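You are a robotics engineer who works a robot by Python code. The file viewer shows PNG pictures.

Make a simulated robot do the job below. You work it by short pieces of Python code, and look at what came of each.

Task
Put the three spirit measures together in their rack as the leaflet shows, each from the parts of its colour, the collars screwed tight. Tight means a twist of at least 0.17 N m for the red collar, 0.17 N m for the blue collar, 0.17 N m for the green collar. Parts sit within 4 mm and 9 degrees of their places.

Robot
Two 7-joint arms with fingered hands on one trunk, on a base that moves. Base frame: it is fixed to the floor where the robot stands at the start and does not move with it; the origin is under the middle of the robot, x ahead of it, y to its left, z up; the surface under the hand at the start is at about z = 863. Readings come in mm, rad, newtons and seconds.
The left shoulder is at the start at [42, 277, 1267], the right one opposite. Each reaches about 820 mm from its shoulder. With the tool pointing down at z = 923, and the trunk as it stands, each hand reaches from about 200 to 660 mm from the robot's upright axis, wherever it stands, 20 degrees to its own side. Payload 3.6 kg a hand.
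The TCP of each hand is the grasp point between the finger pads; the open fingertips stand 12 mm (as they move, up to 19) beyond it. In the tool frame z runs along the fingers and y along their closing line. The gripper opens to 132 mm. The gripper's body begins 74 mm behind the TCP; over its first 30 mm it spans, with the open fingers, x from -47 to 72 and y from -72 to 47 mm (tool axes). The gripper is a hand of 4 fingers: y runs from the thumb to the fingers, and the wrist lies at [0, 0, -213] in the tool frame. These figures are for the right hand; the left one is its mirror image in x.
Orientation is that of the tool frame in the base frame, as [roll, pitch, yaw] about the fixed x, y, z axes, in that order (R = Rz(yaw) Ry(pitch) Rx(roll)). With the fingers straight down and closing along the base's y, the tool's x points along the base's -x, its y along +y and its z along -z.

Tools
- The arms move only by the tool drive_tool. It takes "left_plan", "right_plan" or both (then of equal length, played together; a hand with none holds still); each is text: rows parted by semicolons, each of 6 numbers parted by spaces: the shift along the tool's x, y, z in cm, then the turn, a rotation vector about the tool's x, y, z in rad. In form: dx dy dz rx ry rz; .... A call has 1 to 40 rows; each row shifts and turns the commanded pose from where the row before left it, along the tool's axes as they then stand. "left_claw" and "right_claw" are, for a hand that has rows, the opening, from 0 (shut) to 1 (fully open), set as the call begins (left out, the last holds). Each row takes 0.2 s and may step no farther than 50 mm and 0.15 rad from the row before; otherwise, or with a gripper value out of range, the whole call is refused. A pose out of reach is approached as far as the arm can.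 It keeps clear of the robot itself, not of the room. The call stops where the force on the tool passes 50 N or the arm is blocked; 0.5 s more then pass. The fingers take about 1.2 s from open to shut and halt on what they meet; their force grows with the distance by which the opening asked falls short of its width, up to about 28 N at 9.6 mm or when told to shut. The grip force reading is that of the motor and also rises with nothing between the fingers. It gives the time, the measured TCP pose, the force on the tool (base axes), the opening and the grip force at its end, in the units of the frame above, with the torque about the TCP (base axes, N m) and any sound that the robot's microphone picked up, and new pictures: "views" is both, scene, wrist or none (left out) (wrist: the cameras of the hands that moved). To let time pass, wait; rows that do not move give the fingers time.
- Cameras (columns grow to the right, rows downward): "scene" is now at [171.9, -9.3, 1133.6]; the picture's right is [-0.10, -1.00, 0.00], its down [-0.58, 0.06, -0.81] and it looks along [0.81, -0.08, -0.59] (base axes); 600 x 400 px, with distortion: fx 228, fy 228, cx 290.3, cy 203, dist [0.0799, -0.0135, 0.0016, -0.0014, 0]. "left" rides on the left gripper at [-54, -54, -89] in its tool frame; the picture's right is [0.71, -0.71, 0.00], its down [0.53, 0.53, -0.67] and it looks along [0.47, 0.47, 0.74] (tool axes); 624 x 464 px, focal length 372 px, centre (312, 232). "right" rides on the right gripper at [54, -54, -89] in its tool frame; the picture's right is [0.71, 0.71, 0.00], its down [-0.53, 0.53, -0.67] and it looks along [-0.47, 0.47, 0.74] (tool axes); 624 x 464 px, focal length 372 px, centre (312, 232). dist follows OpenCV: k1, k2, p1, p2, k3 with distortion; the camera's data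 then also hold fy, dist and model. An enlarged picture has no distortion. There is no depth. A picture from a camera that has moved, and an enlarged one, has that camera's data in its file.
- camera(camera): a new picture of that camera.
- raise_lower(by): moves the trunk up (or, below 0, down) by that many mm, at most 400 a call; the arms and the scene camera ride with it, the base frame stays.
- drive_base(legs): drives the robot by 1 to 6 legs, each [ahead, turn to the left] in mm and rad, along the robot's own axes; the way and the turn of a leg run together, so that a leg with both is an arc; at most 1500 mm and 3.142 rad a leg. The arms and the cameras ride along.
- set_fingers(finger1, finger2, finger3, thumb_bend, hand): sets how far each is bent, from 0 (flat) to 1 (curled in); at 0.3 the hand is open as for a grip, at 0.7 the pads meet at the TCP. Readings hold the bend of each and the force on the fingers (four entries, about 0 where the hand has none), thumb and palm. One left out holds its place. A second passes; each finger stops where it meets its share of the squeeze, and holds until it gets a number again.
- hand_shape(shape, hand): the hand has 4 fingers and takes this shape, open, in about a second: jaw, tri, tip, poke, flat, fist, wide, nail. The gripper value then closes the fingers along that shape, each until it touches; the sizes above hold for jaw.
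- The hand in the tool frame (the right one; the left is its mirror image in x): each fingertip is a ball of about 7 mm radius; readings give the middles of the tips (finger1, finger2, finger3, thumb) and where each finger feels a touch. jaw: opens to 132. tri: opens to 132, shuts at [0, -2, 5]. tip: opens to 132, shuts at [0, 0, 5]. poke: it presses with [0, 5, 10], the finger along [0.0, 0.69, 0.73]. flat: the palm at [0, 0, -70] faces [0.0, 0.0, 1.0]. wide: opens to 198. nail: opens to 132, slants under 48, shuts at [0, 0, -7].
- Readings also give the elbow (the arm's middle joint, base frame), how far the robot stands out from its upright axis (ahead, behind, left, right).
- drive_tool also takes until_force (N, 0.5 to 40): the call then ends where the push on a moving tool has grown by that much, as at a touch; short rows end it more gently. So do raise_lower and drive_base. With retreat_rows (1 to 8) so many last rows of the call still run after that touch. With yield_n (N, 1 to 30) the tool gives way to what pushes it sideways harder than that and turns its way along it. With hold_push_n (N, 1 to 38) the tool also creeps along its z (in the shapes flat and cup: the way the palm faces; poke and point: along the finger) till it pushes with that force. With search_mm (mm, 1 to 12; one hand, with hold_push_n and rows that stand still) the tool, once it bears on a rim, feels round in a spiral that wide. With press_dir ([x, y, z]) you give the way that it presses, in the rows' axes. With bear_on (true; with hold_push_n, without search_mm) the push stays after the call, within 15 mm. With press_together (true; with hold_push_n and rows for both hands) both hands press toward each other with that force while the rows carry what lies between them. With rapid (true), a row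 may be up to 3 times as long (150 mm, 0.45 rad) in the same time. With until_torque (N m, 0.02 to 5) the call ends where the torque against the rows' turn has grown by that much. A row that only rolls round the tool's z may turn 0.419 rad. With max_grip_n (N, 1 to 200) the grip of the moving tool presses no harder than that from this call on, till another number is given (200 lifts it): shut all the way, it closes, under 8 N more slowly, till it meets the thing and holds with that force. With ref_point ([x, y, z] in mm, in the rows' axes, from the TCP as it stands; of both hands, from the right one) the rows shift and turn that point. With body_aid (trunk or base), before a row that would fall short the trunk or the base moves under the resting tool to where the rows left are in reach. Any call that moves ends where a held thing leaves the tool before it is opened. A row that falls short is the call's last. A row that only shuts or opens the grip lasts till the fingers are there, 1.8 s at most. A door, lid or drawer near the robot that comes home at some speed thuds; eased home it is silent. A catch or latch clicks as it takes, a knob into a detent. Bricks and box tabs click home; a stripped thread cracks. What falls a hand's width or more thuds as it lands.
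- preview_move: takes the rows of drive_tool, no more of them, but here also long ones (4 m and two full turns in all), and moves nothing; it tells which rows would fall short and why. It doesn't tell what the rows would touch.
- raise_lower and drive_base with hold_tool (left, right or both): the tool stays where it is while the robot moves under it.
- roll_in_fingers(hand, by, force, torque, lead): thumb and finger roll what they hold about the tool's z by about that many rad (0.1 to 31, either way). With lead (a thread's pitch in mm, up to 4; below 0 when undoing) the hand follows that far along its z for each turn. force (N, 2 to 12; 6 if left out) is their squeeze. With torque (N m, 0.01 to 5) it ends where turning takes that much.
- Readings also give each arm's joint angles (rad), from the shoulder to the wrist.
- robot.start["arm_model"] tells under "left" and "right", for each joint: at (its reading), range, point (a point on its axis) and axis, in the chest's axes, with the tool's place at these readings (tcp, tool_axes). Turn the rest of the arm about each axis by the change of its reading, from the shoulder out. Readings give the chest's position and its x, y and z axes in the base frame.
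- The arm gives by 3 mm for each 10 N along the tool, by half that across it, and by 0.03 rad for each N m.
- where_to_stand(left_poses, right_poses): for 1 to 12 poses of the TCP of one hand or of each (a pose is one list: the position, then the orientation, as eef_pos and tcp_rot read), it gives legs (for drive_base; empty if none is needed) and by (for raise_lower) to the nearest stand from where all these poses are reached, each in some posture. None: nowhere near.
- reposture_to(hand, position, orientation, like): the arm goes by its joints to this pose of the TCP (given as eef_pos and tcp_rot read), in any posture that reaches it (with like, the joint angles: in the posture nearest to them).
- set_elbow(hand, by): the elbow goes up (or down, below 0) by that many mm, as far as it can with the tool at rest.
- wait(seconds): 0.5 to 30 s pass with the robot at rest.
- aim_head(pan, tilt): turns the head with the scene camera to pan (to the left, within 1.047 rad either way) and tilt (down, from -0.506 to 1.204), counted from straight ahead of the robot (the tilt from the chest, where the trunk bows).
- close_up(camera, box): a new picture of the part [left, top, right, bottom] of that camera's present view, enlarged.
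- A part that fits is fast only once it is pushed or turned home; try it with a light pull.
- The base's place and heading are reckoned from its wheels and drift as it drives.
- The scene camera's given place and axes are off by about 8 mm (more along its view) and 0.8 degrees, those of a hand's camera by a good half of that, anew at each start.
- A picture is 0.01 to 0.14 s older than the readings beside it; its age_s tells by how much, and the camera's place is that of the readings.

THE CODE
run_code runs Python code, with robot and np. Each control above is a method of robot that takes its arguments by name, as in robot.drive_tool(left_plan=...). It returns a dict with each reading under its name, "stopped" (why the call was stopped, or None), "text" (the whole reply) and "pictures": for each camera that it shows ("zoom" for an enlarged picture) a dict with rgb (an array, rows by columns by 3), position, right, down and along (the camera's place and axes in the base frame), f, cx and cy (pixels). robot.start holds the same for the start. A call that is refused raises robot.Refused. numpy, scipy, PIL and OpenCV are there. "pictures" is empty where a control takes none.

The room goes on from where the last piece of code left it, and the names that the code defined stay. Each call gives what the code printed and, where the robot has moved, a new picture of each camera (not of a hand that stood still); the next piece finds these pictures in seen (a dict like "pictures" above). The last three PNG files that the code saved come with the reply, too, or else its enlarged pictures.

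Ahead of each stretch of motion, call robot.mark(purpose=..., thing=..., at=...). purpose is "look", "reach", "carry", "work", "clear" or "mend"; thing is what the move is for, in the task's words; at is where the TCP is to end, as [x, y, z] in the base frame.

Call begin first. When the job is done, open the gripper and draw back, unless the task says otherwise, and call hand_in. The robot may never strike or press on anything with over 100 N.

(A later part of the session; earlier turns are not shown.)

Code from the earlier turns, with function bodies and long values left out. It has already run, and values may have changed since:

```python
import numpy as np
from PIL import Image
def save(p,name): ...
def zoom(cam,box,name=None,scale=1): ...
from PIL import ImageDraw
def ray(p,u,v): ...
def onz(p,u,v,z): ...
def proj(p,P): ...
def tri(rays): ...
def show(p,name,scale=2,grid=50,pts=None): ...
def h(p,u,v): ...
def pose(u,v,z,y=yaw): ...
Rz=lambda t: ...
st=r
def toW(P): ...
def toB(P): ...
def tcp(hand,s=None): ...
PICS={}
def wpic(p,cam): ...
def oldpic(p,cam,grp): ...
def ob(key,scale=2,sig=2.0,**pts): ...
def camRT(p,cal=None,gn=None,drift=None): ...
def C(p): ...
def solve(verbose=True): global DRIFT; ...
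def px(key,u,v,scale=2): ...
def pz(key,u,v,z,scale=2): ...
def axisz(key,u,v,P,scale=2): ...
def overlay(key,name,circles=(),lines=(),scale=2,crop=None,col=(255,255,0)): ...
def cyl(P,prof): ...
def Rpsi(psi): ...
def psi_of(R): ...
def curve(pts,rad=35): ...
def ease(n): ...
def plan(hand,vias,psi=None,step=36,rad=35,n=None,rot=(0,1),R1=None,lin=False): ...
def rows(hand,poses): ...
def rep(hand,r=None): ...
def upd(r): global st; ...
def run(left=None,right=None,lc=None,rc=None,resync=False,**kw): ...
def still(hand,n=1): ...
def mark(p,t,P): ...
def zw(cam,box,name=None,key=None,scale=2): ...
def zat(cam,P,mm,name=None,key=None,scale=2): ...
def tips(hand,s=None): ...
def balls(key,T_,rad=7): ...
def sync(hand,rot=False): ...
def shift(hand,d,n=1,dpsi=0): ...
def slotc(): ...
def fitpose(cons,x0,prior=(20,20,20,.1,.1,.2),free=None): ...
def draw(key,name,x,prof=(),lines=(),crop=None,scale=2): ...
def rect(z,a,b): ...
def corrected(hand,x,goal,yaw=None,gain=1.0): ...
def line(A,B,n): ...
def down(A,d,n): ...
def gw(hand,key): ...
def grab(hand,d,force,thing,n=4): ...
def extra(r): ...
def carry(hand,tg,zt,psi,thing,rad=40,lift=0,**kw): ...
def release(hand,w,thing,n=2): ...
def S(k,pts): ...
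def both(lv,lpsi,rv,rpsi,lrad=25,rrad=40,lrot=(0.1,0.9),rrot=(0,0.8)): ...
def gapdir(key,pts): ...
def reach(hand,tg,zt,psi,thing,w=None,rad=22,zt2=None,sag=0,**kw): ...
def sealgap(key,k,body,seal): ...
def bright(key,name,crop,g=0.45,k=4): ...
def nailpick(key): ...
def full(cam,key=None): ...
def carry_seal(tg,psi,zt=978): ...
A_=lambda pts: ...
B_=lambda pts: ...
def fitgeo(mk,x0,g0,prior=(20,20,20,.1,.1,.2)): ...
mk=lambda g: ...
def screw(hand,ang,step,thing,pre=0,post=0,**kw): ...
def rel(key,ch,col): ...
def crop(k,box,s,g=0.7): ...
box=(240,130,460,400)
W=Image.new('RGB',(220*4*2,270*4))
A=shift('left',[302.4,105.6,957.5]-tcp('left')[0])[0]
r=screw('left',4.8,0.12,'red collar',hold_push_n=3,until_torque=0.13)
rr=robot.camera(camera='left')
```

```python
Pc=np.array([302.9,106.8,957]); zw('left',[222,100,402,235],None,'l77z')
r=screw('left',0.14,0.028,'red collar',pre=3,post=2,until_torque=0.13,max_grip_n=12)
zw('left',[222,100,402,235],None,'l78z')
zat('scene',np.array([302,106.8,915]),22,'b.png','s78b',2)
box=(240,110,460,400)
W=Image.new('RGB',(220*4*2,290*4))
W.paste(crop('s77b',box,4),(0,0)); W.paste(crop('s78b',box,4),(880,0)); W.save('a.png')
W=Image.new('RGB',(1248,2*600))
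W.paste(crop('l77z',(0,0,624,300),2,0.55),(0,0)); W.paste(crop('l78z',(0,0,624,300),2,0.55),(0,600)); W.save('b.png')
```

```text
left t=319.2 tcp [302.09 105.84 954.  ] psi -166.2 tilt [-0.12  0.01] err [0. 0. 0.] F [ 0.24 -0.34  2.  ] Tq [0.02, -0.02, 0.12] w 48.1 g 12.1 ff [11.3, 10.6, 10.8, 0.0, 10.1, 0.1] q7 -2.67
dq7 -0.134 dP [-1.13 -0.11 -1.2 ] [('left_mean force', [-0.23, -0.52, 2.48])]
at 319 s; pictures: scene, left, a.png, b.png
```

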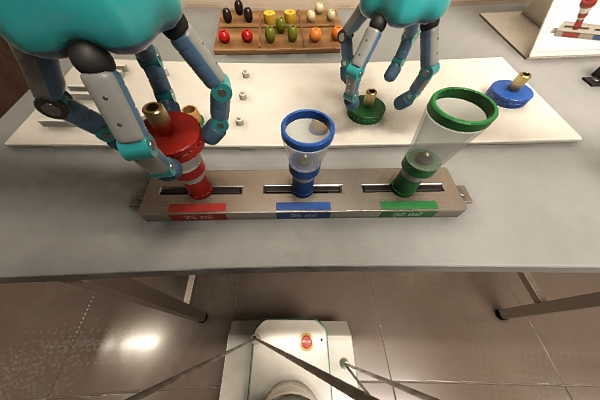

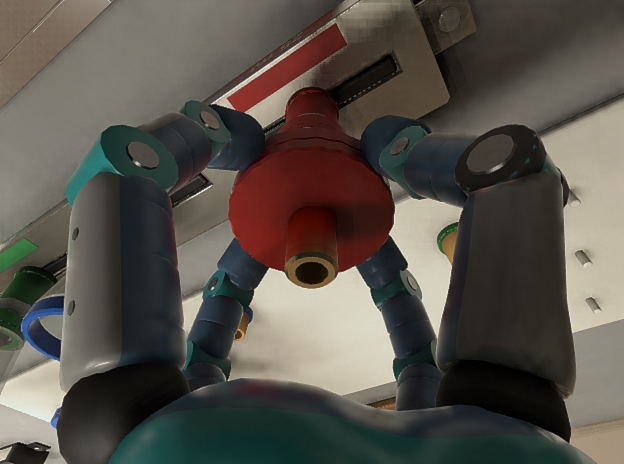

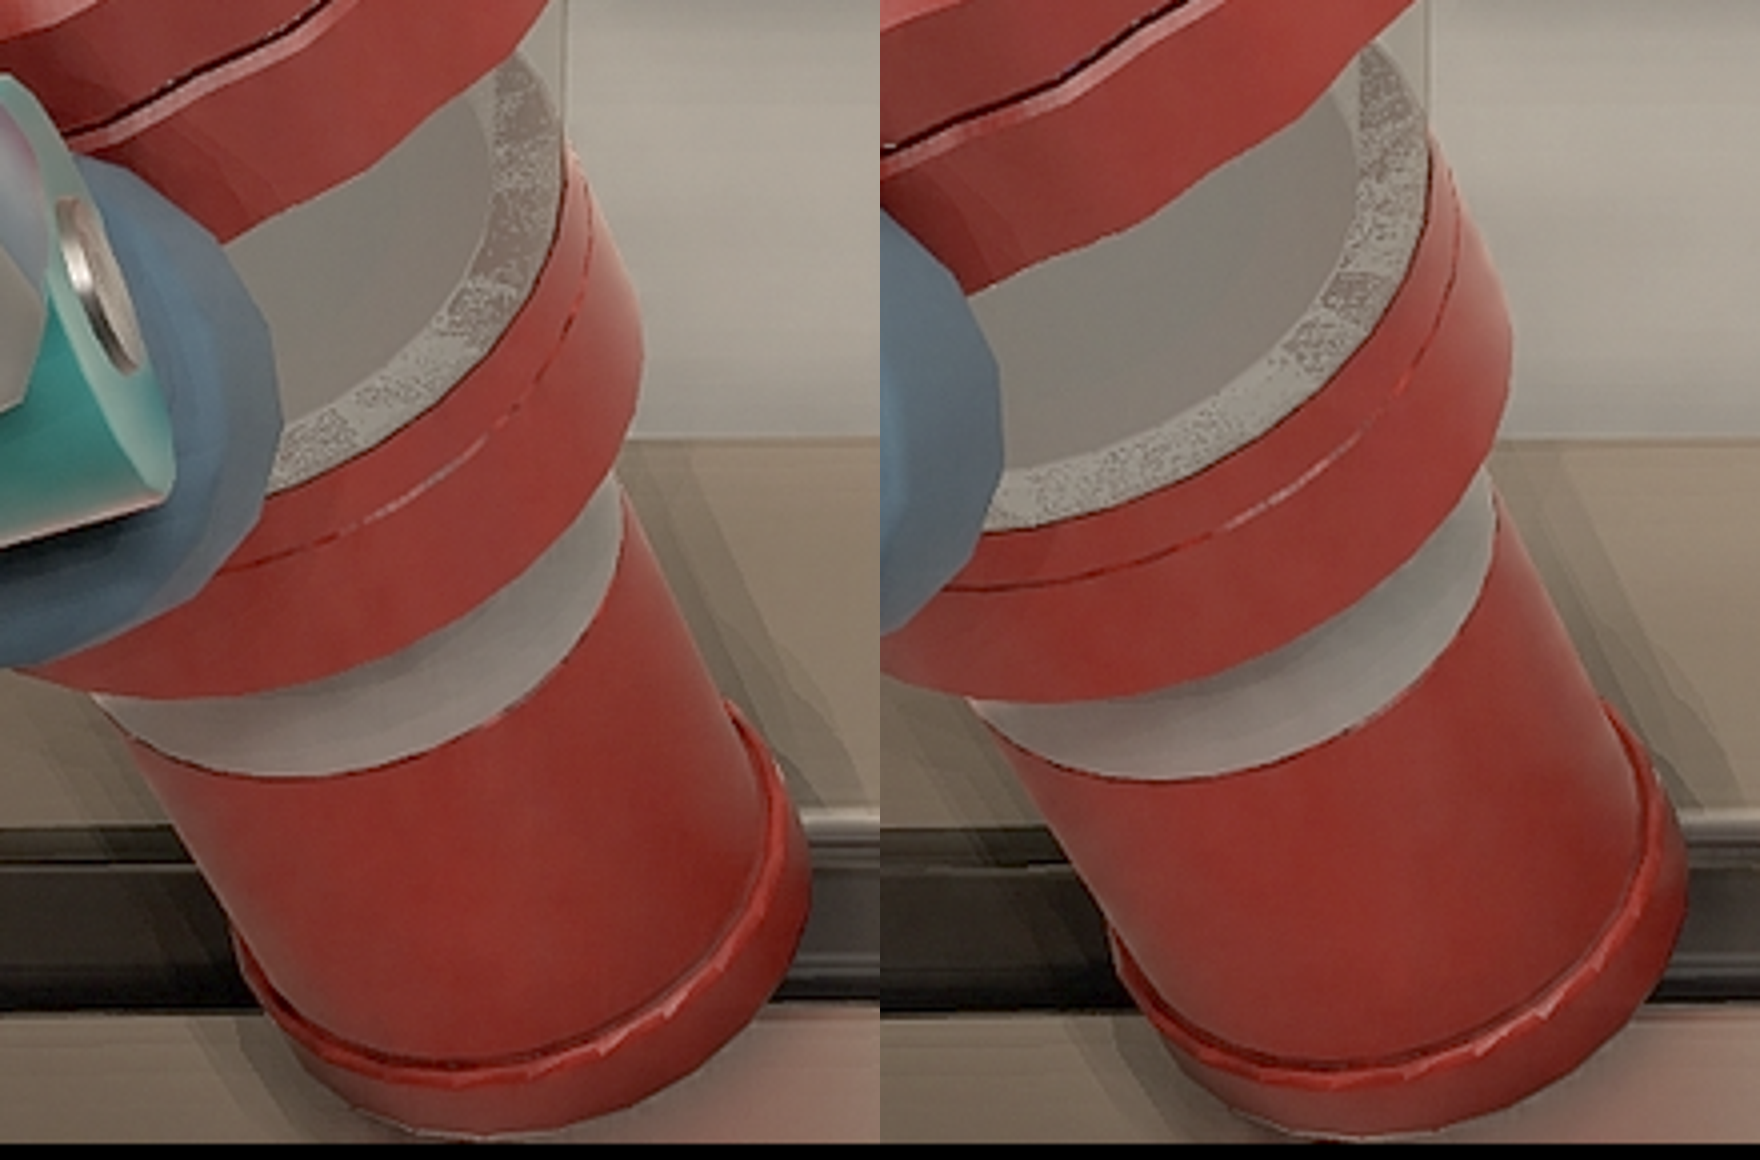

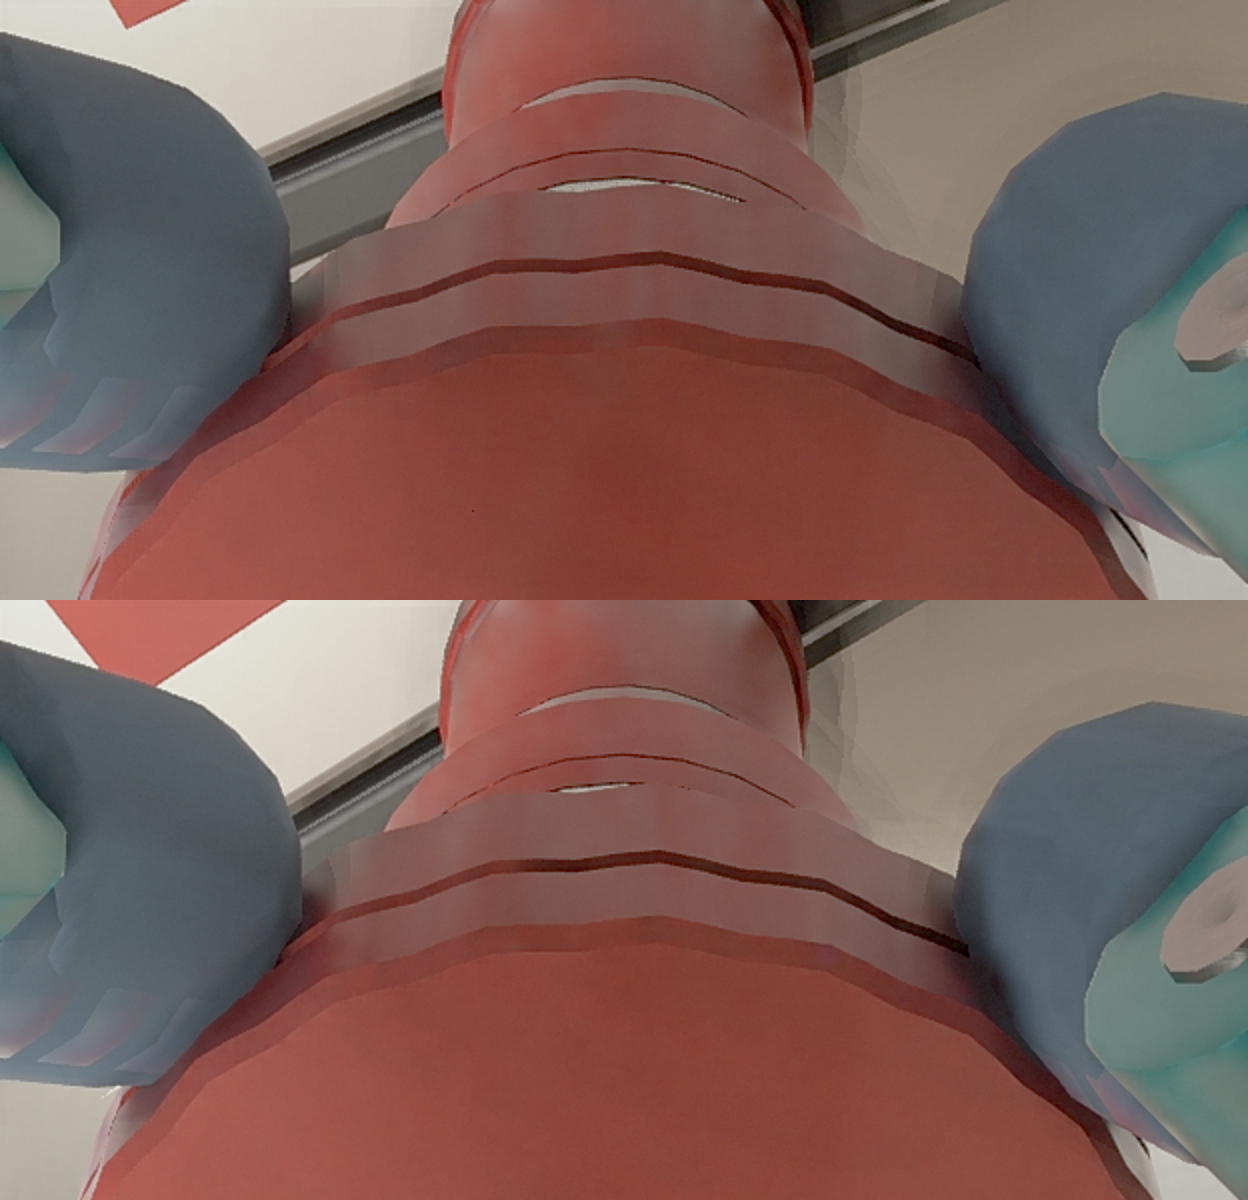

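```python
import matplotlib
matplotlib.use('Agg')
import matplotlib.pyplot as plt
def trace(k,u0,u1,vf,w=3):
    a=np.asarray(PICS[k]['rgb']).astype(float).sum(2); out=[]
    for u in range(u0,u1):
        v0=int(round(vf(u))); c=a[v0-w:v0+w+1,u]; i=np.argmin(c[1:-1])+1
        d=(c[i-1]-c[i+1])/(2*(c[i-1]-2*c[i]+c[i+1])+1e-9); out.append((u,v0-w+i+np.clip(d,-1,1)))
    return np.array(out)
fig,ax=plt.subplots(2,1,figsize=(12,8))
for k,pts in (('l77z',[(450,203),(620,148),(790,200)]),('l78z',[(455,206),(620,154),(785,202)])):
    p=np.polyfit([q[0]/2 for q in pts],[q[1]/2 for q in pts],2); T=trace(k,232,392,lambda u:np.polyval(p,u))
    q=np.polyfit(T[:,0]-311,T[:,1],4); ax[0].plot(T[:,0],T[:,1]-np.polyval(q,T[:,0]-311),label=k)
for k,pts in (('l77z',[(525,103),(630,77),(745,113)]),('l78z',[(520,113),(625,85),(735,115)])):
    p=np.polyfit([q[0]/2 for q in pts],[q[1]/2 for q in pts],2); T=trace(k,266,366,lambda u:np.polyval(p,u))
    q=np.polyfit(T[:,0]-311,T[:,1],4); ax[1].plot(T[:,0],T[:,1]-np.polyval(q,T[:,0]-311),label=k)
ax[0].legend(); fig.savefig('a.png')
```

```text
Traceback (most recent call last):
  File "code156", line 1, in <module>
    import matplotlib
ModuleNotFoundError: No module named 'matplotlib'
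at 319 s; pictures: none, as the robot has not moved
```

```python
def trace(k,u0,u1,vf,w=3):
    a=np.asarray(PICS[k]['rgb']).astype(float).sum(2); out=[]
    for u in range(u0,u1):
        v0=int(round(vf(u))); c=a[v0-w:v0+w+1,u]; i=np.argmin(c[1:-1])+1
        d=(c[i-1]-c[i+1])/(2*(c[i-1]-2*c[i]+c[i+1])+1e-9); out.append((u,v0-w+i+np.clip(d,-1,1)))
    return np.array(out)
W=Image.new('RGB',(1200,600),'white'); d=ImageDraw.Draw(W)
for y0,u0,u1,L in ((150,232,392,(('l77z',[(450,203),(620,148),(790,200)]),('l78z',[(455,206),(620,154),(785,202)]))),(450,266,366,(('l77z',[(525,103),(630,77),(745,113)]),('l78z',[(520,113),(625,85),(735,115)])))):
    for (k,pts),col in zip(L,('red','blue')):
        p=np.polyfit([q[0]/2 for q in pts],[q[1]/2 for q in pts],2); T=trace(k,u0,u1,lambda u:np.polyval(p,u))
        q=np.polyfit(T[:,0]-311,T[:,1],3); e=np.convolve(T[:,1]-np.polyval(q,T[:,0]-311),np.ones(5)/5,'same')
        d.line([((u-225)*7,y0+200*v) for u,v in zip(T[:,0],e)],fill=col)
W.save('a.png')
```

```text
at 319 s; pictures: a.png
```

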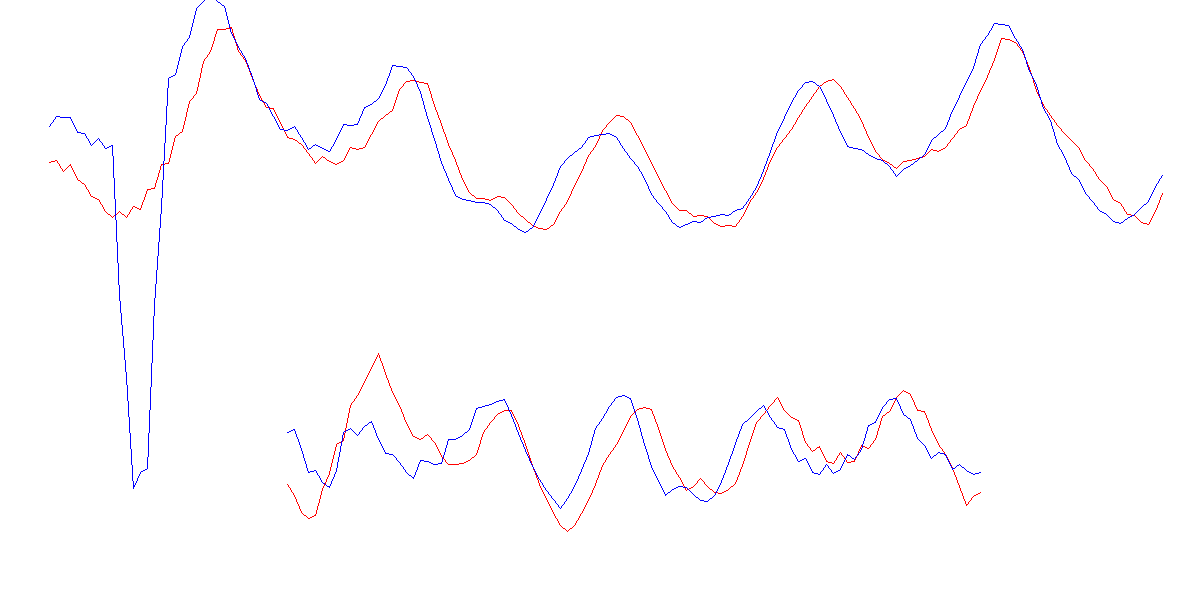

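```python
r=screw('left',0.14,0.028,'red collar',pre=8,post=2,until_torque=0.2,max_grip_n=22,hold_push_n=22)
print(r['text'][-250:])
zw('left',[222,100,402,235],None,'l79z')
W=Image.new('RGB',(1248,2*600))
W.paste(crop('l78z',(0,0,624,300),2,0.55),(0,0)); W.paste(crop('l79z',(0,0,624,300),2,0.55),(0,600)); W.save('b.png')
zat('scene',np.array([302,106.8,915]),22,'a.png','s79b',1.5)
```

```text
left t=322.8 tcp [301.39 106.01 951.7 ] psi -174.2 tilt [0.05 0.1 ] err [0. 0. 0.] F [ 0.01  1.39 21.  ] Tq [0.06, 0.01, 0.12] w 49.3 g 22.3 ff [21.1, 21.5, 20.6, 0.0, 23.0, 0.0] q7 -2.805
dq7 -0.135 dP [-0.7   0.16 -2.3 ] [('left_mean force', [0.45, 1.41, 21.51])]
154.0]
robot x, y, heading: [263.6, 131.4, -0.362]
stands out: [555.0, 260.0, 446.0, 428.0]
chest position: [265.6, 131.1, 1246.7]
chest axes: [[0.9344, -0.3561, -0.0067], [0.3561, 0.9344, 0.0002], [0.0062, -0.0025, 1.0]]
head pan, tilt: [0.0, 0.998]
at 323 s; pictures: scene, left, b.png, a.png
```

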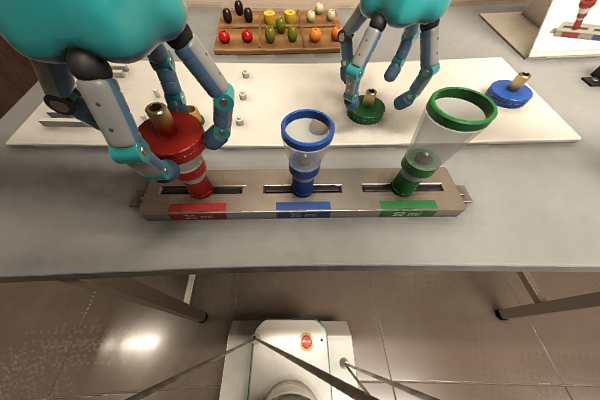

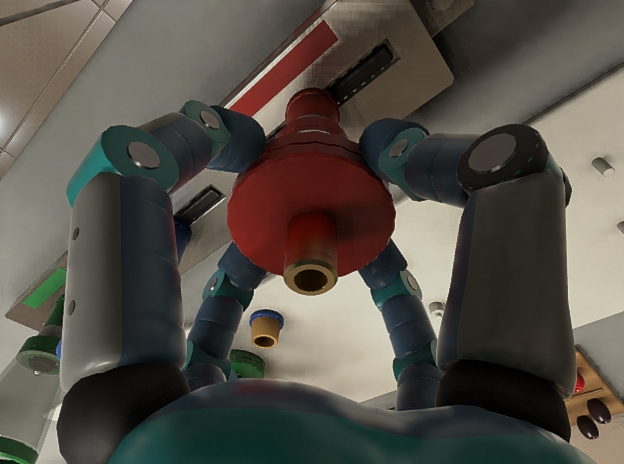

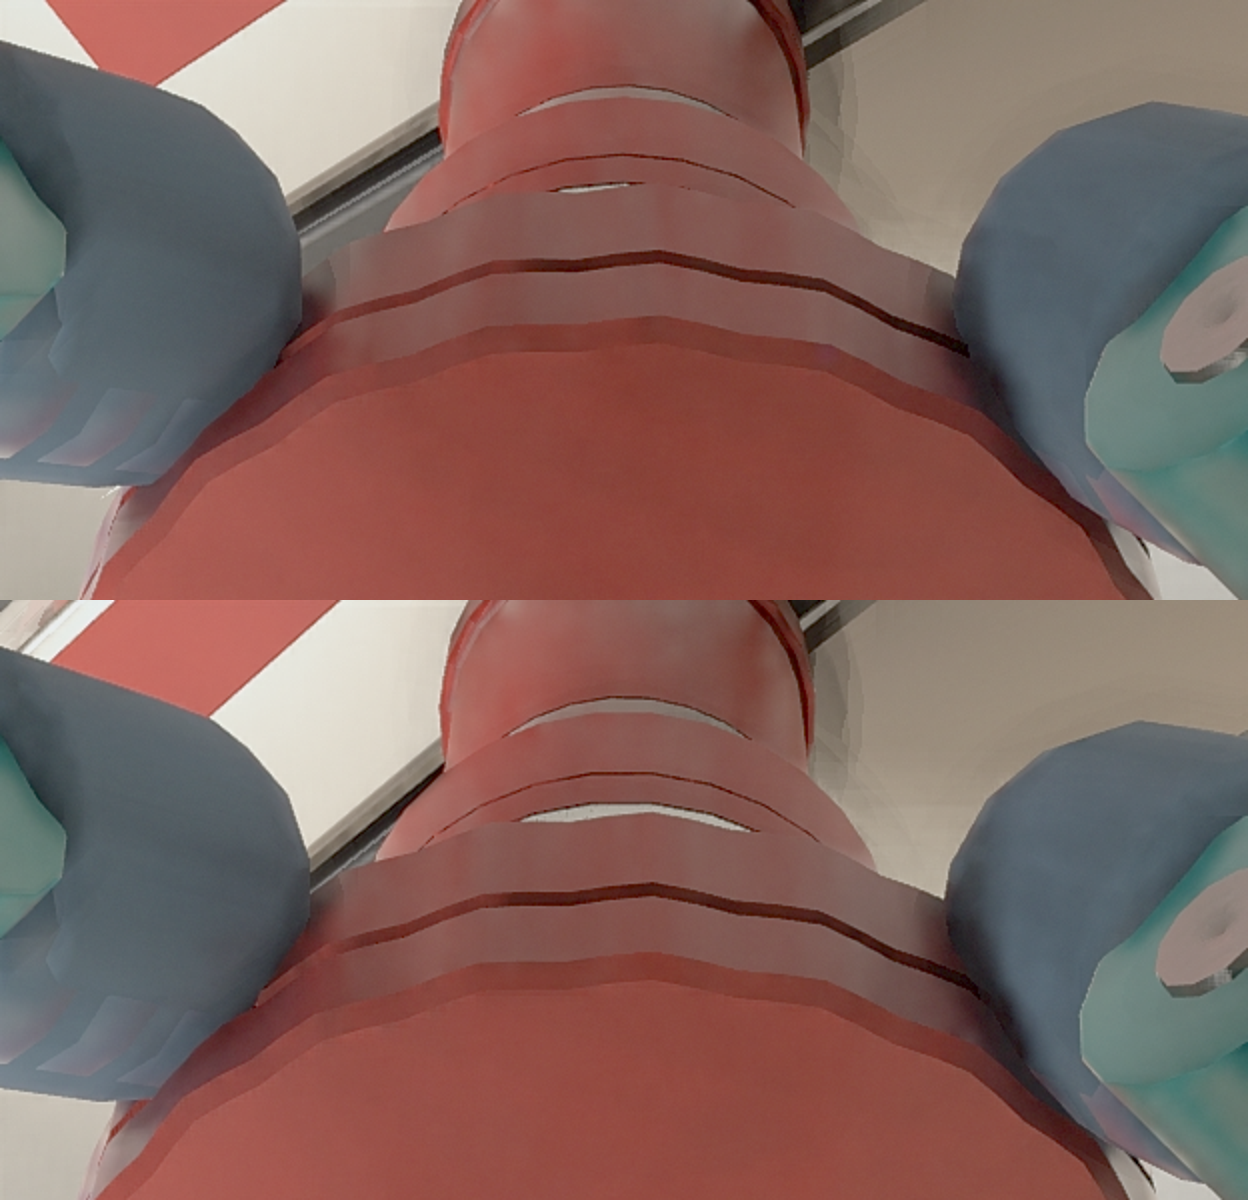

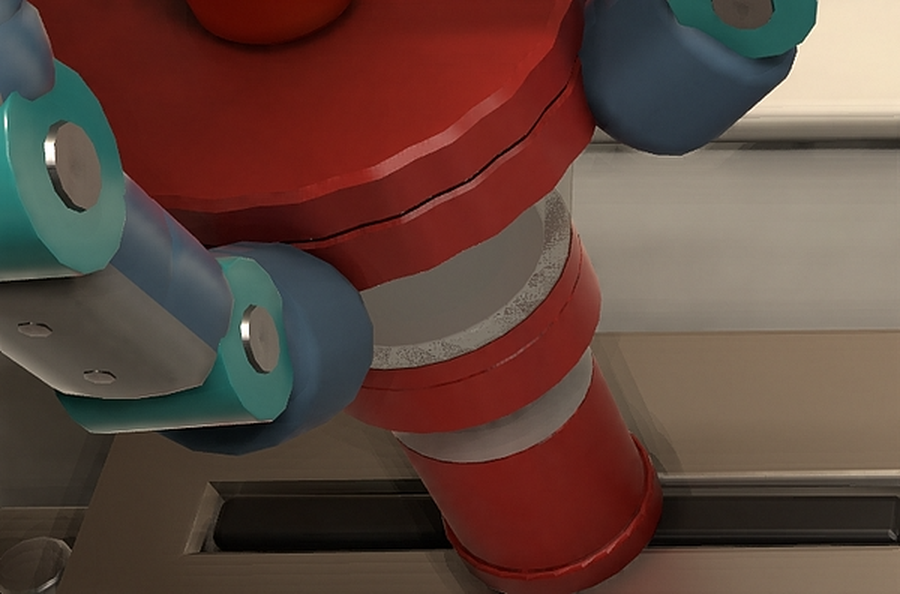

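```python
zw('scene',[300,0,480,120],'a.png','sh1',2)
zw('scene',[0,0,300,200],'b.png','sh2',2)
p=full('right','rh1'); show(p,'c.png',2)
print(robot.start['arm_model']['right'])
print(st['right_fingertips'],st['right_bend'])
```

```text
{'at': [1.52245, 0.91857, -1.22138, 1.60047, -1.43955, 1.63869, 2.57401], 'range': [[-1.15192, 2.96706], [-0.40143, 2.56563], [-2.56563, 2.56563], [0.03491, 2.51327], [-2.86234, 2.86234], [-2.00713, 2.00713], [-3.00197, 3.00197]], 'point': [[18.8, -214.6, 1.5], [38.8, -277.0, 19.8], [115.0, -329.9, 32.4], [309.0, -429.4, 64.0], [382.7, -367.6, 74.6], [487.7, -202.9, 88.6], [488.1, -202.9, 33.6]], 'axis': [[-0.0003, -0.9553, 0.2955], [-0.0475, -0.2952, -0.9543], [0.8137, -0.5656, 0.1345], [-0.1538, 0.0137, 0.988], [0.5363, 0.841, 0.0718], [-0.8429, 0.5381, -0.0062], [0.0073, 0.0, -1.0]], 'slides': [False, False, False, False, False, False, False], 'tcp': [489.3, -202.9, -124.3], 'tool_axes': [[-1.0, 0.0005, -0.0073], [0.0005, 1.0, 0.0], [0.0073, 0.0, -1.0]]}
[[41.1, -0.2, 4.9], [0.0, 41.1, 5.1], [-41.4, 0.2, 5.2], [0.3, -41.0, 5.3]] [0.49, 0.49, 0.49, 0.49]
at 323 s; pictures: a.png, b.png, c.png
```

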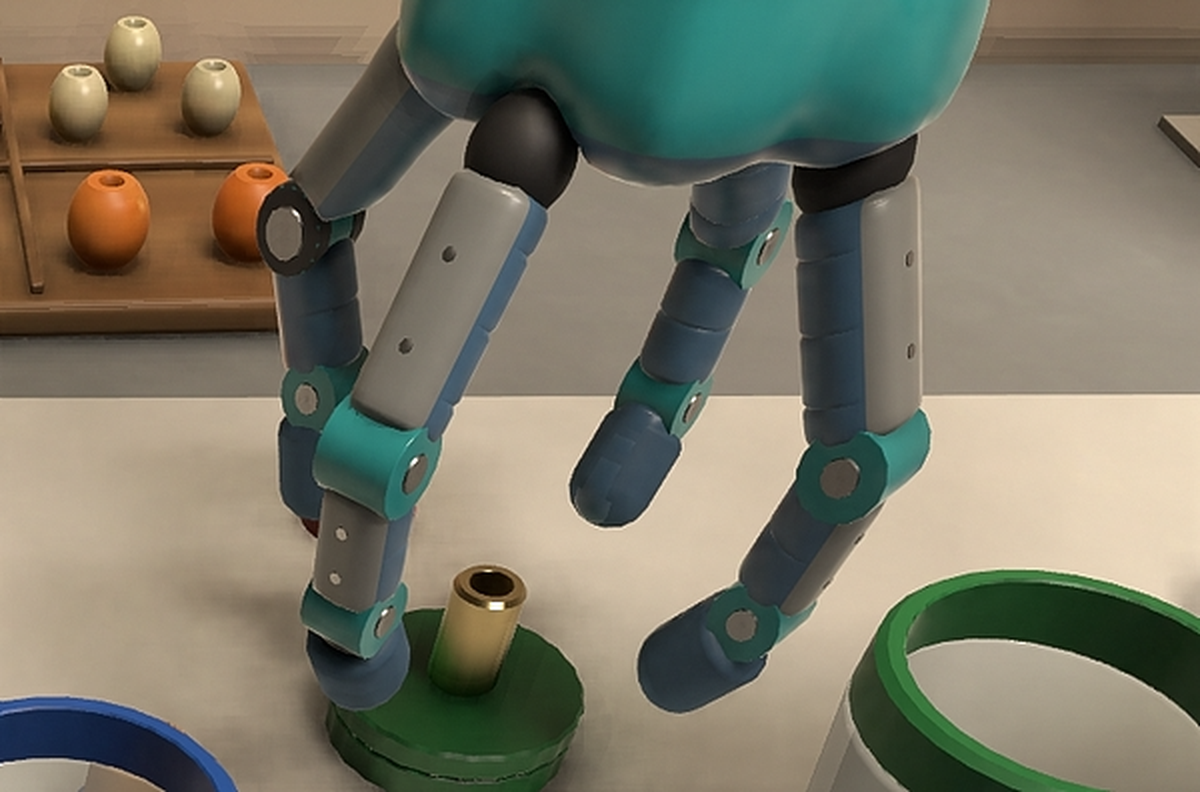

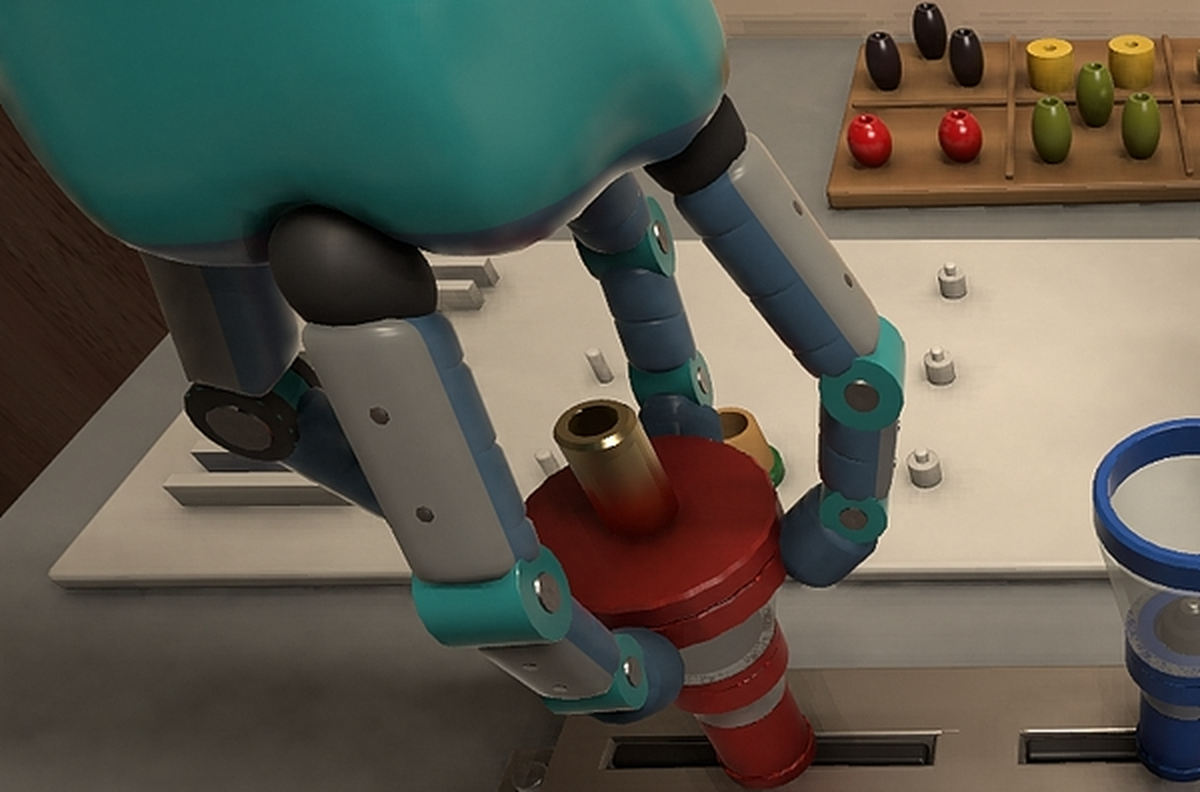

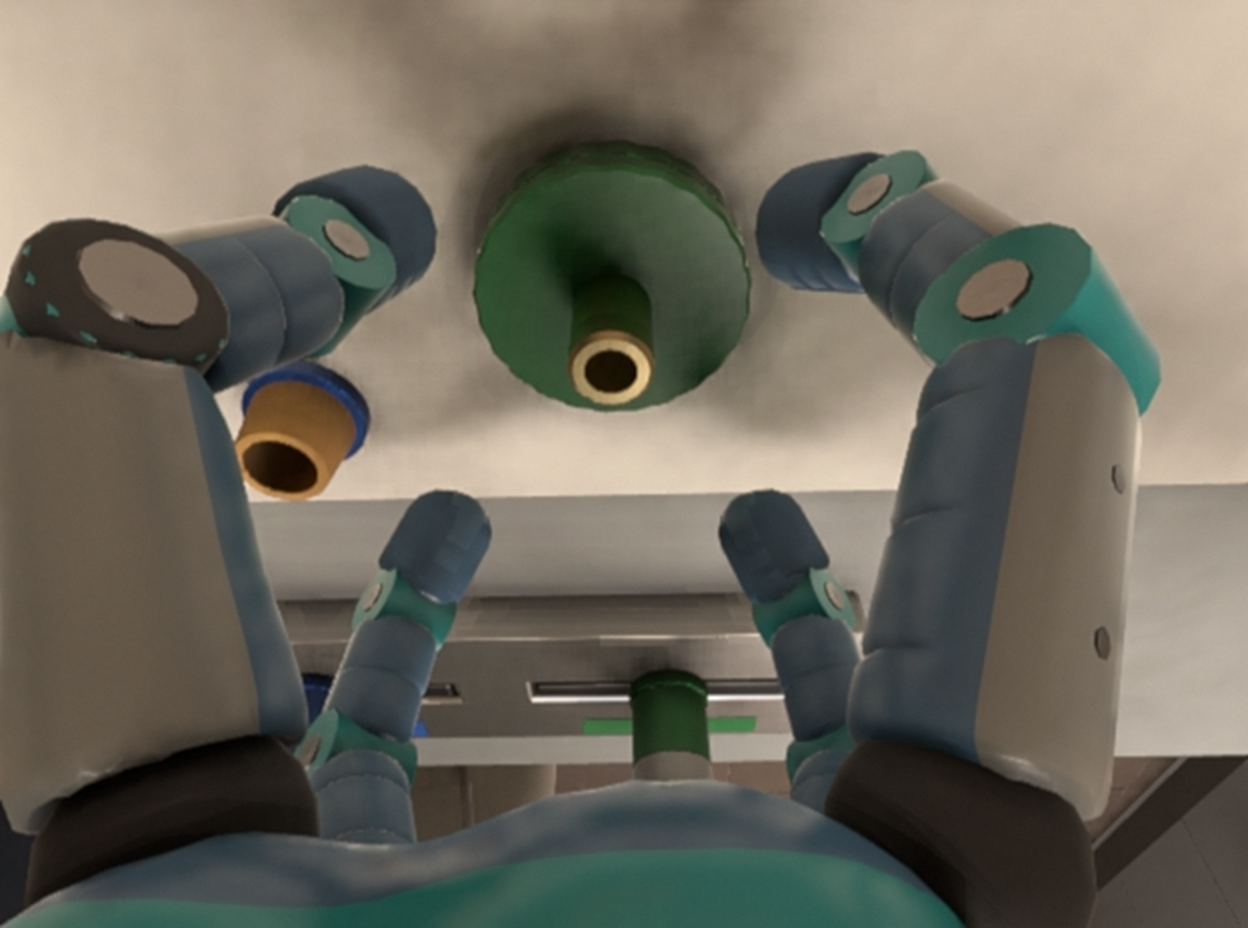

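```python
def toolray(hand,u,v):
    s=1 if hand=='right' else -1
    o=np.array([54*s,-54,-89.]); rt=np.array([.707,.707*s,0]); dn=np.array([-.53*s,.53,-.67]); al=np.array([-.47*s,.47,.74])
    return o,al+rt*(u-312)/372+dn*(v-232)/372
def pin(hand,u,v,ax,val):
    o,d=toolray(hand,u,v); return o+d*(val-o[ax])/d[ax]
print('w70 finger',pin('right',993/2,290/2,1,-10),pin('right',869/2,193/2,1,-8.5),'thumb',pin('right',138/2,283/2,0,11.5),pin('right',345/2,237/2,0,8.5))
print('w40 finger',pin('right',457,158,1,-10),pin('right',393,124,1,-8.5),'thumb',pin('right',125,158,0,11.5),pin('right',220,152,0,8.5))
print('w48 L finger',pin('left',145,154,1,-10),pin('left',212,123,1,-8.5),'thumb',pin('left',490,152,0,-11.5),pin('left',400,145,0,-8.5))
# scene view of the right hand
P,R=tcp('right')
for nm,u,v,ax,val in (('big',840,478,None,0),('small',741,626,None,0),('base',855,175,None,0),('tip',680,672,None,0)):
    o,d=px('sh1',u,v,2); o=R.T@(o-P); d=R.T@d
    for ax,val in ((0,-10),(0,0),(0,10),(1,-10),(1,0),(1,10)): print(nm,ax,val,o+d*(val-o[ax])/d[ax],end=' | ')
    print()
```

```text
w70 finger [ 54.29 -10.   -32.37] [50.06 -8.5  -1.17] thumb [ 11.5  -60.39 -41.2 ] [  8.5  -50.57 -14.06]
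w40 finger [ 47.88 -10.   -28.98] [38.3  -8.5   1.46] thumb [ 11.5  -53.46 -37.45] [  8.5  -38.47 -13.23]
w48 L finger [-51.3  -10.   -31.71] [-42.76  -8.5   -4.6 ] thumb [-11.5  -52.91 -34.88] [ -8.5  -38.15  -9.51]
big 0 -10 [-10.    55.35 -37.72] | big 0 0 [  0.    52.66 -32.81] | big 0 10 [ 10.    49.96 -27.91] | big 1 -10 [232.37 -10.    81.18] | big 1 0 [195.29   0.    62.98] | big 1 10 [158.2   10.    44.79] | 
small 0 -10 [-10.    51.18  -9.67] | small 0 0 [ 0.   48.33 -3.78] | small 0 10 [10.   45.49  2.11] | small 1 -10 [205.13 -10.   117.14] | small 1 0 [169.96   0.    96.41] | small 1 10 [134.8   10.    75.68] | 
base 0 -10 [-10.    37.79 -75.06] | base 0 0 [  0.    34.48 -71.47] | base 0 10 [ 10.    31.16 -67.89] | base 1 -10 [134.13 -10.   -23.35] | base 1 0 [103.97   0.   -34.17] | base 1 10 [ 73.81  10.   -44.99] | 
tip 0 -10 [-10.    44.58   2.75] | tip 0 0 [ 0.   41.5   9.08] | tip 0 10 [10.   38.43 15.41] | tip 1 -10 [167.4 -10.  115.1] | tip 1 0 [134.9    0.    94.51] | tip 1 10 [102.4   10.    73.93] |
at 323 s; pictures: none, as the robot has not moved
```

```python
print([pz('s_d',u,v,875.3,1) for u,v in ((78,139),(31,283))],[pz('s_e',u,v,875.3,1) for u,v in ((505,128),(573,270))])
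print(pz('s_b',300,365,866.4,1))
def fing(rt):
    a=np.radians(np.interp(rt,[7,26.5,41,73],[57,46,37.6,19])); T=np.array([rt,5.]); J3=T+16.5*np.array([np.sin(a),-np.cos(a)]); J1=np.array([34,-74.])
    d=J3-J1; L=np.linalg.norm(d); L1,L2=44.5,29.
    if L>L1+L2-.01: return J1,J1+d*L1/(L1+L2),J3,T
    x=(L*L+L1*L1-L2*L2)/(2*L); h=np.sqrt(L1*L1-x*x); e=d/L
    return J1,J1+e*x+np.array([e[1],-e[0]])*h,J3,T
for rt in (11,26.5,41,55): print(rt,fing(rt))
DIRS=np.array([[1,0],[0,1],[-1,0],[0,-1.]])
def handballs(hand,P,R,rts):
    s=1 if hand=='right' else -1; B=[]; lab=[]
    for i,rt in enumerate(rts):
        J=fing(rt); dv=DIRS[i]*[s,1]
        for k,(ra,rb) in enumerate(((11,11),(10,9),(8.5,7))):
            for t in np.linspace(0,1,6 if k<2 else 4):
                q=J[k]+(J[k+1]-J[k])*t; B.append([dv[0]*q[0],dv[1]*q[0],q[1],ra+(rb-ra)*t]); lab.append('f%d_%d'%(i,k))
    for a in np.arange(12)*np.pi/6:
        for z in (-88,-105): B.append([34*np.cos(a),34*np.sin(a),z,18]); lab.append('palm')
    B.append([0,0,-95,25]); lab.append('palm')
    for z in (-130,-155,-185,-213): B.append([0,0,z,48]); lab.append('wrist')
    B.append([56*s,-56,-102,22]); lab.append('cam'); B.append([42*s,-42,-125,22]); lab.append('cam')
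    B=np.array(B); B[:,:3]=B[:,:3]@R.T+P
    return B,np.array(lab)
ST={'R':(302.5,106.8,951.),'B':(304.5,-8.8,963.6),'G':(306,-124.3,979.6)}
def stackdist(B,k,collar=True,cork=False):
    x,y,zt=ST[k]; prof=[(13.5,875),(13.5,879),(12,879),(12,911.3),(16,911.3),(16,922),(22.4,zt-7.3)]
    prof+=[(26.3,zt-7),(26.3,zt+6),(7,zt+6),(7,zt+28),(0,zt+28)] if collar else [(22.4,zt),(0,zt)]
    prof=np.array(prof,float); Q=np.stack([np.hypot(B[:,0]-x,B[:,1]-y),B[:,2]],1); d=np.full(len(B),1e9)
    for a,b in zip(prof[:-1],prof[1:]):
        t=np.clip((Q-a)@(b-a)/((b-a)@(b-a)+1e-9),0,1); d=np.minimum(d,np.linalg.norm(Q-a-t[:,None]*(b-a),axis=1))
    inside=(Q[:,1]<prof[-1,1])&(Q[:,0]<np.interp(Q[:,1],prof[:-1,1]+np.arange(len(prof)-1)*1e-3,prof[:-1,0]))
    return np.where(inside,-d,d)-B[:,3]
def boxdist(B,lo,hi): return np.linalg.norm(np.maximum(0,np.maximum(np.array(lo)-B[:,:3],B[:,:3]-np.array(hi))),axis=1)-B[:,3]
def grounddist(B):
    return np.minimum.reduce([B[:,2]-B[:,3]-863,boxdist(B,[272,-185,800],[338,165,875.3]),boxdist(B,[378,-390,800],[580,380,866.4])])
def pairdist(A,B): return np.linalg.norm(A[:,None,:3]-B[None,:,:3],axis=2)-A[:,None,3]-B[None,:,3]
```

```text
[array([328.26, 165.5 , 875.3 ]), array([269.92, 162.19, 875.3 ])] [array([ 335.72, -182.3 ,  875.3 ]), array([ 276.69, -183.2 ,  875.3 ])]
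[382.    38.22 866.4 ]
11 (array([ 34., -74.]), array([ 38.77, -29.76]), array([24.47, -4.52]), array([11.,  5.]))
26.5 (array([ 34., -74.]), array([ 50.65, -32.73]), array([38.37, -6.46]), array([26.5,  5. ]))
41 (array([ 34., -74.]), array([ 57.66, -36.31]), array([51.07, -8.07]), array([41.,  5.]))
55 (array([ 34., -74.]), array([ 60.5 , -38.25]), array([63.12, -9.37]), array([55.,  5.]))
at 323 s; pictures: none, as the robot has not moved
```

```python
def holdR(hand,al,th,camside):
    al,th=np.radians([al,th]); z=np.array([-np.cos(th)*np.cos(al),-np.cos(th)*np.sin(al),-np.sin(th)])
    u=np.array([0,0,1.])-z*z[2]; u/=np.linalg.norm(u); s=np.cross(u,z)
    c=s*camside
    if hand=='right': e=np.cross(z,c); x=(c+e)/2**.5; y=(e-c)/2**.5
    else: e=np.cross(z,c); x=(e-c)/2**.5; y=-(c+e)/2**.5      # left camera at (-x,-y)
    R=np.stack([x,y,z],1); s_=1 if hand=='right' else -1
    top=[i for i in range(4) if (R@np.r_[DIRS[i]*[s_,1],0])[2]>0]
    return R,top,u
def radius(k,z): return np.interp(z,[879,911.2,911.3,922,ST[k][2]-7.3],[12,12,16,16,22.4])
def holdpose(hand,k,al,th,camside,ztip,fwd=0):
    R,top,u=holdR(hand,al,th,camside); lat=np.sqrt((radius(k,ztip)+4.5)**2-fwd**2); rt=lat*2**.5
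    h=np.array([R[0,2],R[1,2],0]); h/=np.linalg.norm(h)
    P=np.array([ST[k][0],ST[k][1],ztip])+fwd*h-lat*u-5*R[:,2]
    return P,R,top,rt
def evalhold(hand,k,al,th,cs,ztip,fwd,rb,ropen,tops,verbose=False):
    P,R,top,rt=holdpose(hand,k,al,th,cs,ztip,fwd); out={}
    h=np.array([R[0,2],R[1,2],0]); h/=np.linalg.norm(h)
    for nm,r_,backs in (('shut',rt,[0]),('open',ropen,[0,10,20,30])):
        m={}
        for bk in backs:
            B,lab=handballs(hand,P-bk*R[:,2],R,[r_ if i in top else rb for i in range(4)])
            ds=stackdist(B,k); 
            if nm=='shut': ds[[l in ['f%d_2'%i for i in top] for l in lab]]=99
            oth=np.minimum.reduce([stackdist(B,j) for j in ST if j!=k])
            for key,dv in (('stack',ds),('ground',grounddist(B)),('others',oth),('top',np.minimum.reduce([pairdist(B,T).min(1) for T in tops]))):
                i=np.argmin(dv)
                if key not in m or dv[i]<m[key][0]: m[key]=(round(float(dv[i]),1),str(lab[i]))
        out[nm]=m
    return out
tube=[handballs('left',np.array([302.5,106.8,976.]),Rpsi(p),[11]*4)[0] for p in (135,120,105,90)]
for th in (20,25,30,35,40):
  for ztip in (918,924):
    o=evalhold('right','R',-30,th,-1,ztip,0,20,43,tube); print(th,ztip,o)
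print()
for th in (20,25,30):
  for ps in (150,135,105):
    rim=[handballs('left',np.array([302.5,106.8,958.]),Rpsi(ps),[30]*4)[0]]
    o=evalhold('right','R',-30,th,-1,918,0,20,41,rim); print(th,ps,o['shut']['top'],o['open']['top'])
```

```text
20 918 {'shut': {'stack': (-0.6, 'f0_2'), 'ground': (-5.9, 'f1_0'), 'others': (31.8, 'f2_0'), 'top': (21.4, 'f3_0')}, 'open': {'stack': (-0.6, 'f0_2'), 'ground': (-5.9, 'f1_0'), 'others': (20.6, 'f2_0'), 'top': (20.2, 'f3_0')}}
20 924 {'shut': {'stack': (-0.5, 'f2_1'), 'ground': (-0.5, 'f1_0'), 'others': (30.6, 'f2_0'), 'top': (17.0, 'f3_0')}, 'open': {'stack': (-0.4, 'f0_2'), 'ground': (-0.5, 'f1_0'), 'others': (20.6, 'f2_0'), 'top': (16.6, 'f3_0')}}
25 918 {'shut': {'stack': (1.4, 'f1_2'), 'ground': (-1.2, 'f1_1'), 'others': (29.4, 'palm'), 'top': (18.5, 'f2_0')}, 'open': {'stack': (1.4, 'f1_2'), 'ground': (-1.2, 'f1_1'), 'others': (20.7, 'f2_0'), 'top': (17.0, 'f2_0')}}
25 924 {'shut': {'stack': (-1.5, 'f2_1'), 'ground': (4.2, 'f1_1'), 'others': (28.6, 'palm'), 'top': (14.2, 'f3_0')}, 'open': {'stack': (0.6, 'f3_2'), 'ground': (4.2, 'f1_1'), 'others': (20.8, 'f2_0'), 'top': (13.4, 'f3_0')}}
30 918 {'shut': {'stack': (0.4, 'f2_1'), 'ground': (1.3, 'f1_1'), 'others': (27.3, 'palm'), 'top': (15.5, 'f2_0')}, 'open': {'stack': (2.7, 'f2_2'), 'ground': (1.3, 'f1_1'), 'others': (21.2, 'f2_0'), 'top': (13.9, 'f3_0')}}
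30 924 {'shut': {'stack': (-2.4, 'f3_1'), 'ground': (6.8, 'f1_1'), 'others': (27.3, 'palm'), 'top': (11.2, 'f2_0')}, 'open': {'stack': (-0.1, 'f3_2'), 'ground': (6.8, 'f1_1'), 'others': (22.0, 'f2_0'), 'top': (10.4, 'f3_0')}}
35 918 {'shut': {'stack': (-0.8, 'f3_1'), 'ground': (4.2, 'f1_1'), 'others': (26.0, 'palm'), 'top': (10.9, 'palm')}, 'open': {'stack': (1.6, 'f2_2'), 'ground': (4.2, 'f1_1'), 'others': (22.6, 'f2_0'), 'top': (10.9, 'palm')}}
35 924 {'shut': {'stack': (-3.1, 'f2_1'), 'ground': (9.7, 'f1_1'), 'others': (26.1, 'palm'), 'top': (8.1, 'palm')}, 'open': {'stack': (-0.9, 'f2_2'), 'ground': (9.7, 'f1_1'), 'others': (24.0, 'f2_0'), 'top': (7.7, 'f2_0')}}
40 918 {'shut': {'stack': (-1.7, 'f2_1'), 'ground': (7.2, 'f1_1'), 'others': (24.7, 'palm'), 'top': (2.8, 'palm')}, 'open': {'stack': (0.7, 'f2_2'), 'ground': (7.2, 'f1_1'), 'others': (24.7, 'palm'), 'top': (2.8, 'palm')}}
40 924 {'shut': {'stack': (-3.7, 'f2_1'), 'ground': (12.8, 'f1_1'), 'others': (25.1, 'palm'), 'top': (0.3, 'palm')}, 'open': {'stack': (-1.5, 'f2_2'), 'ground': (12.8, 'f1_1'), 'others': (25.1, 'palm'), 'top': (0.3, 'palm')}}

20 150 (7.4, 'f2_1') (2.4, 'f3_1')
20 135 (2.9, 'f3_1') (-0.3, 'f3_1')
20 105 (-0.9, 'f3_0') (-2.0, 'f3_0')
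25 150 (5.3, 'f2_1') (1.0, 'f3_1')
25 135 (0.5, 'f3_1') (-2.0, 'f3_1')
25 105 (-3.3, 'f2_0') (-4.3, 'f2_0')
30 150 (-0.4, 'palm') (-0.7, 'f3_1')
30 135 (-2.1, 'f3_1') (-4.2, 'f3_1')
30 105 (-6.7, 'f2_0') (-7.9, 'f2_0')
at 323 s; pictures: none, as the robot has not moved
```

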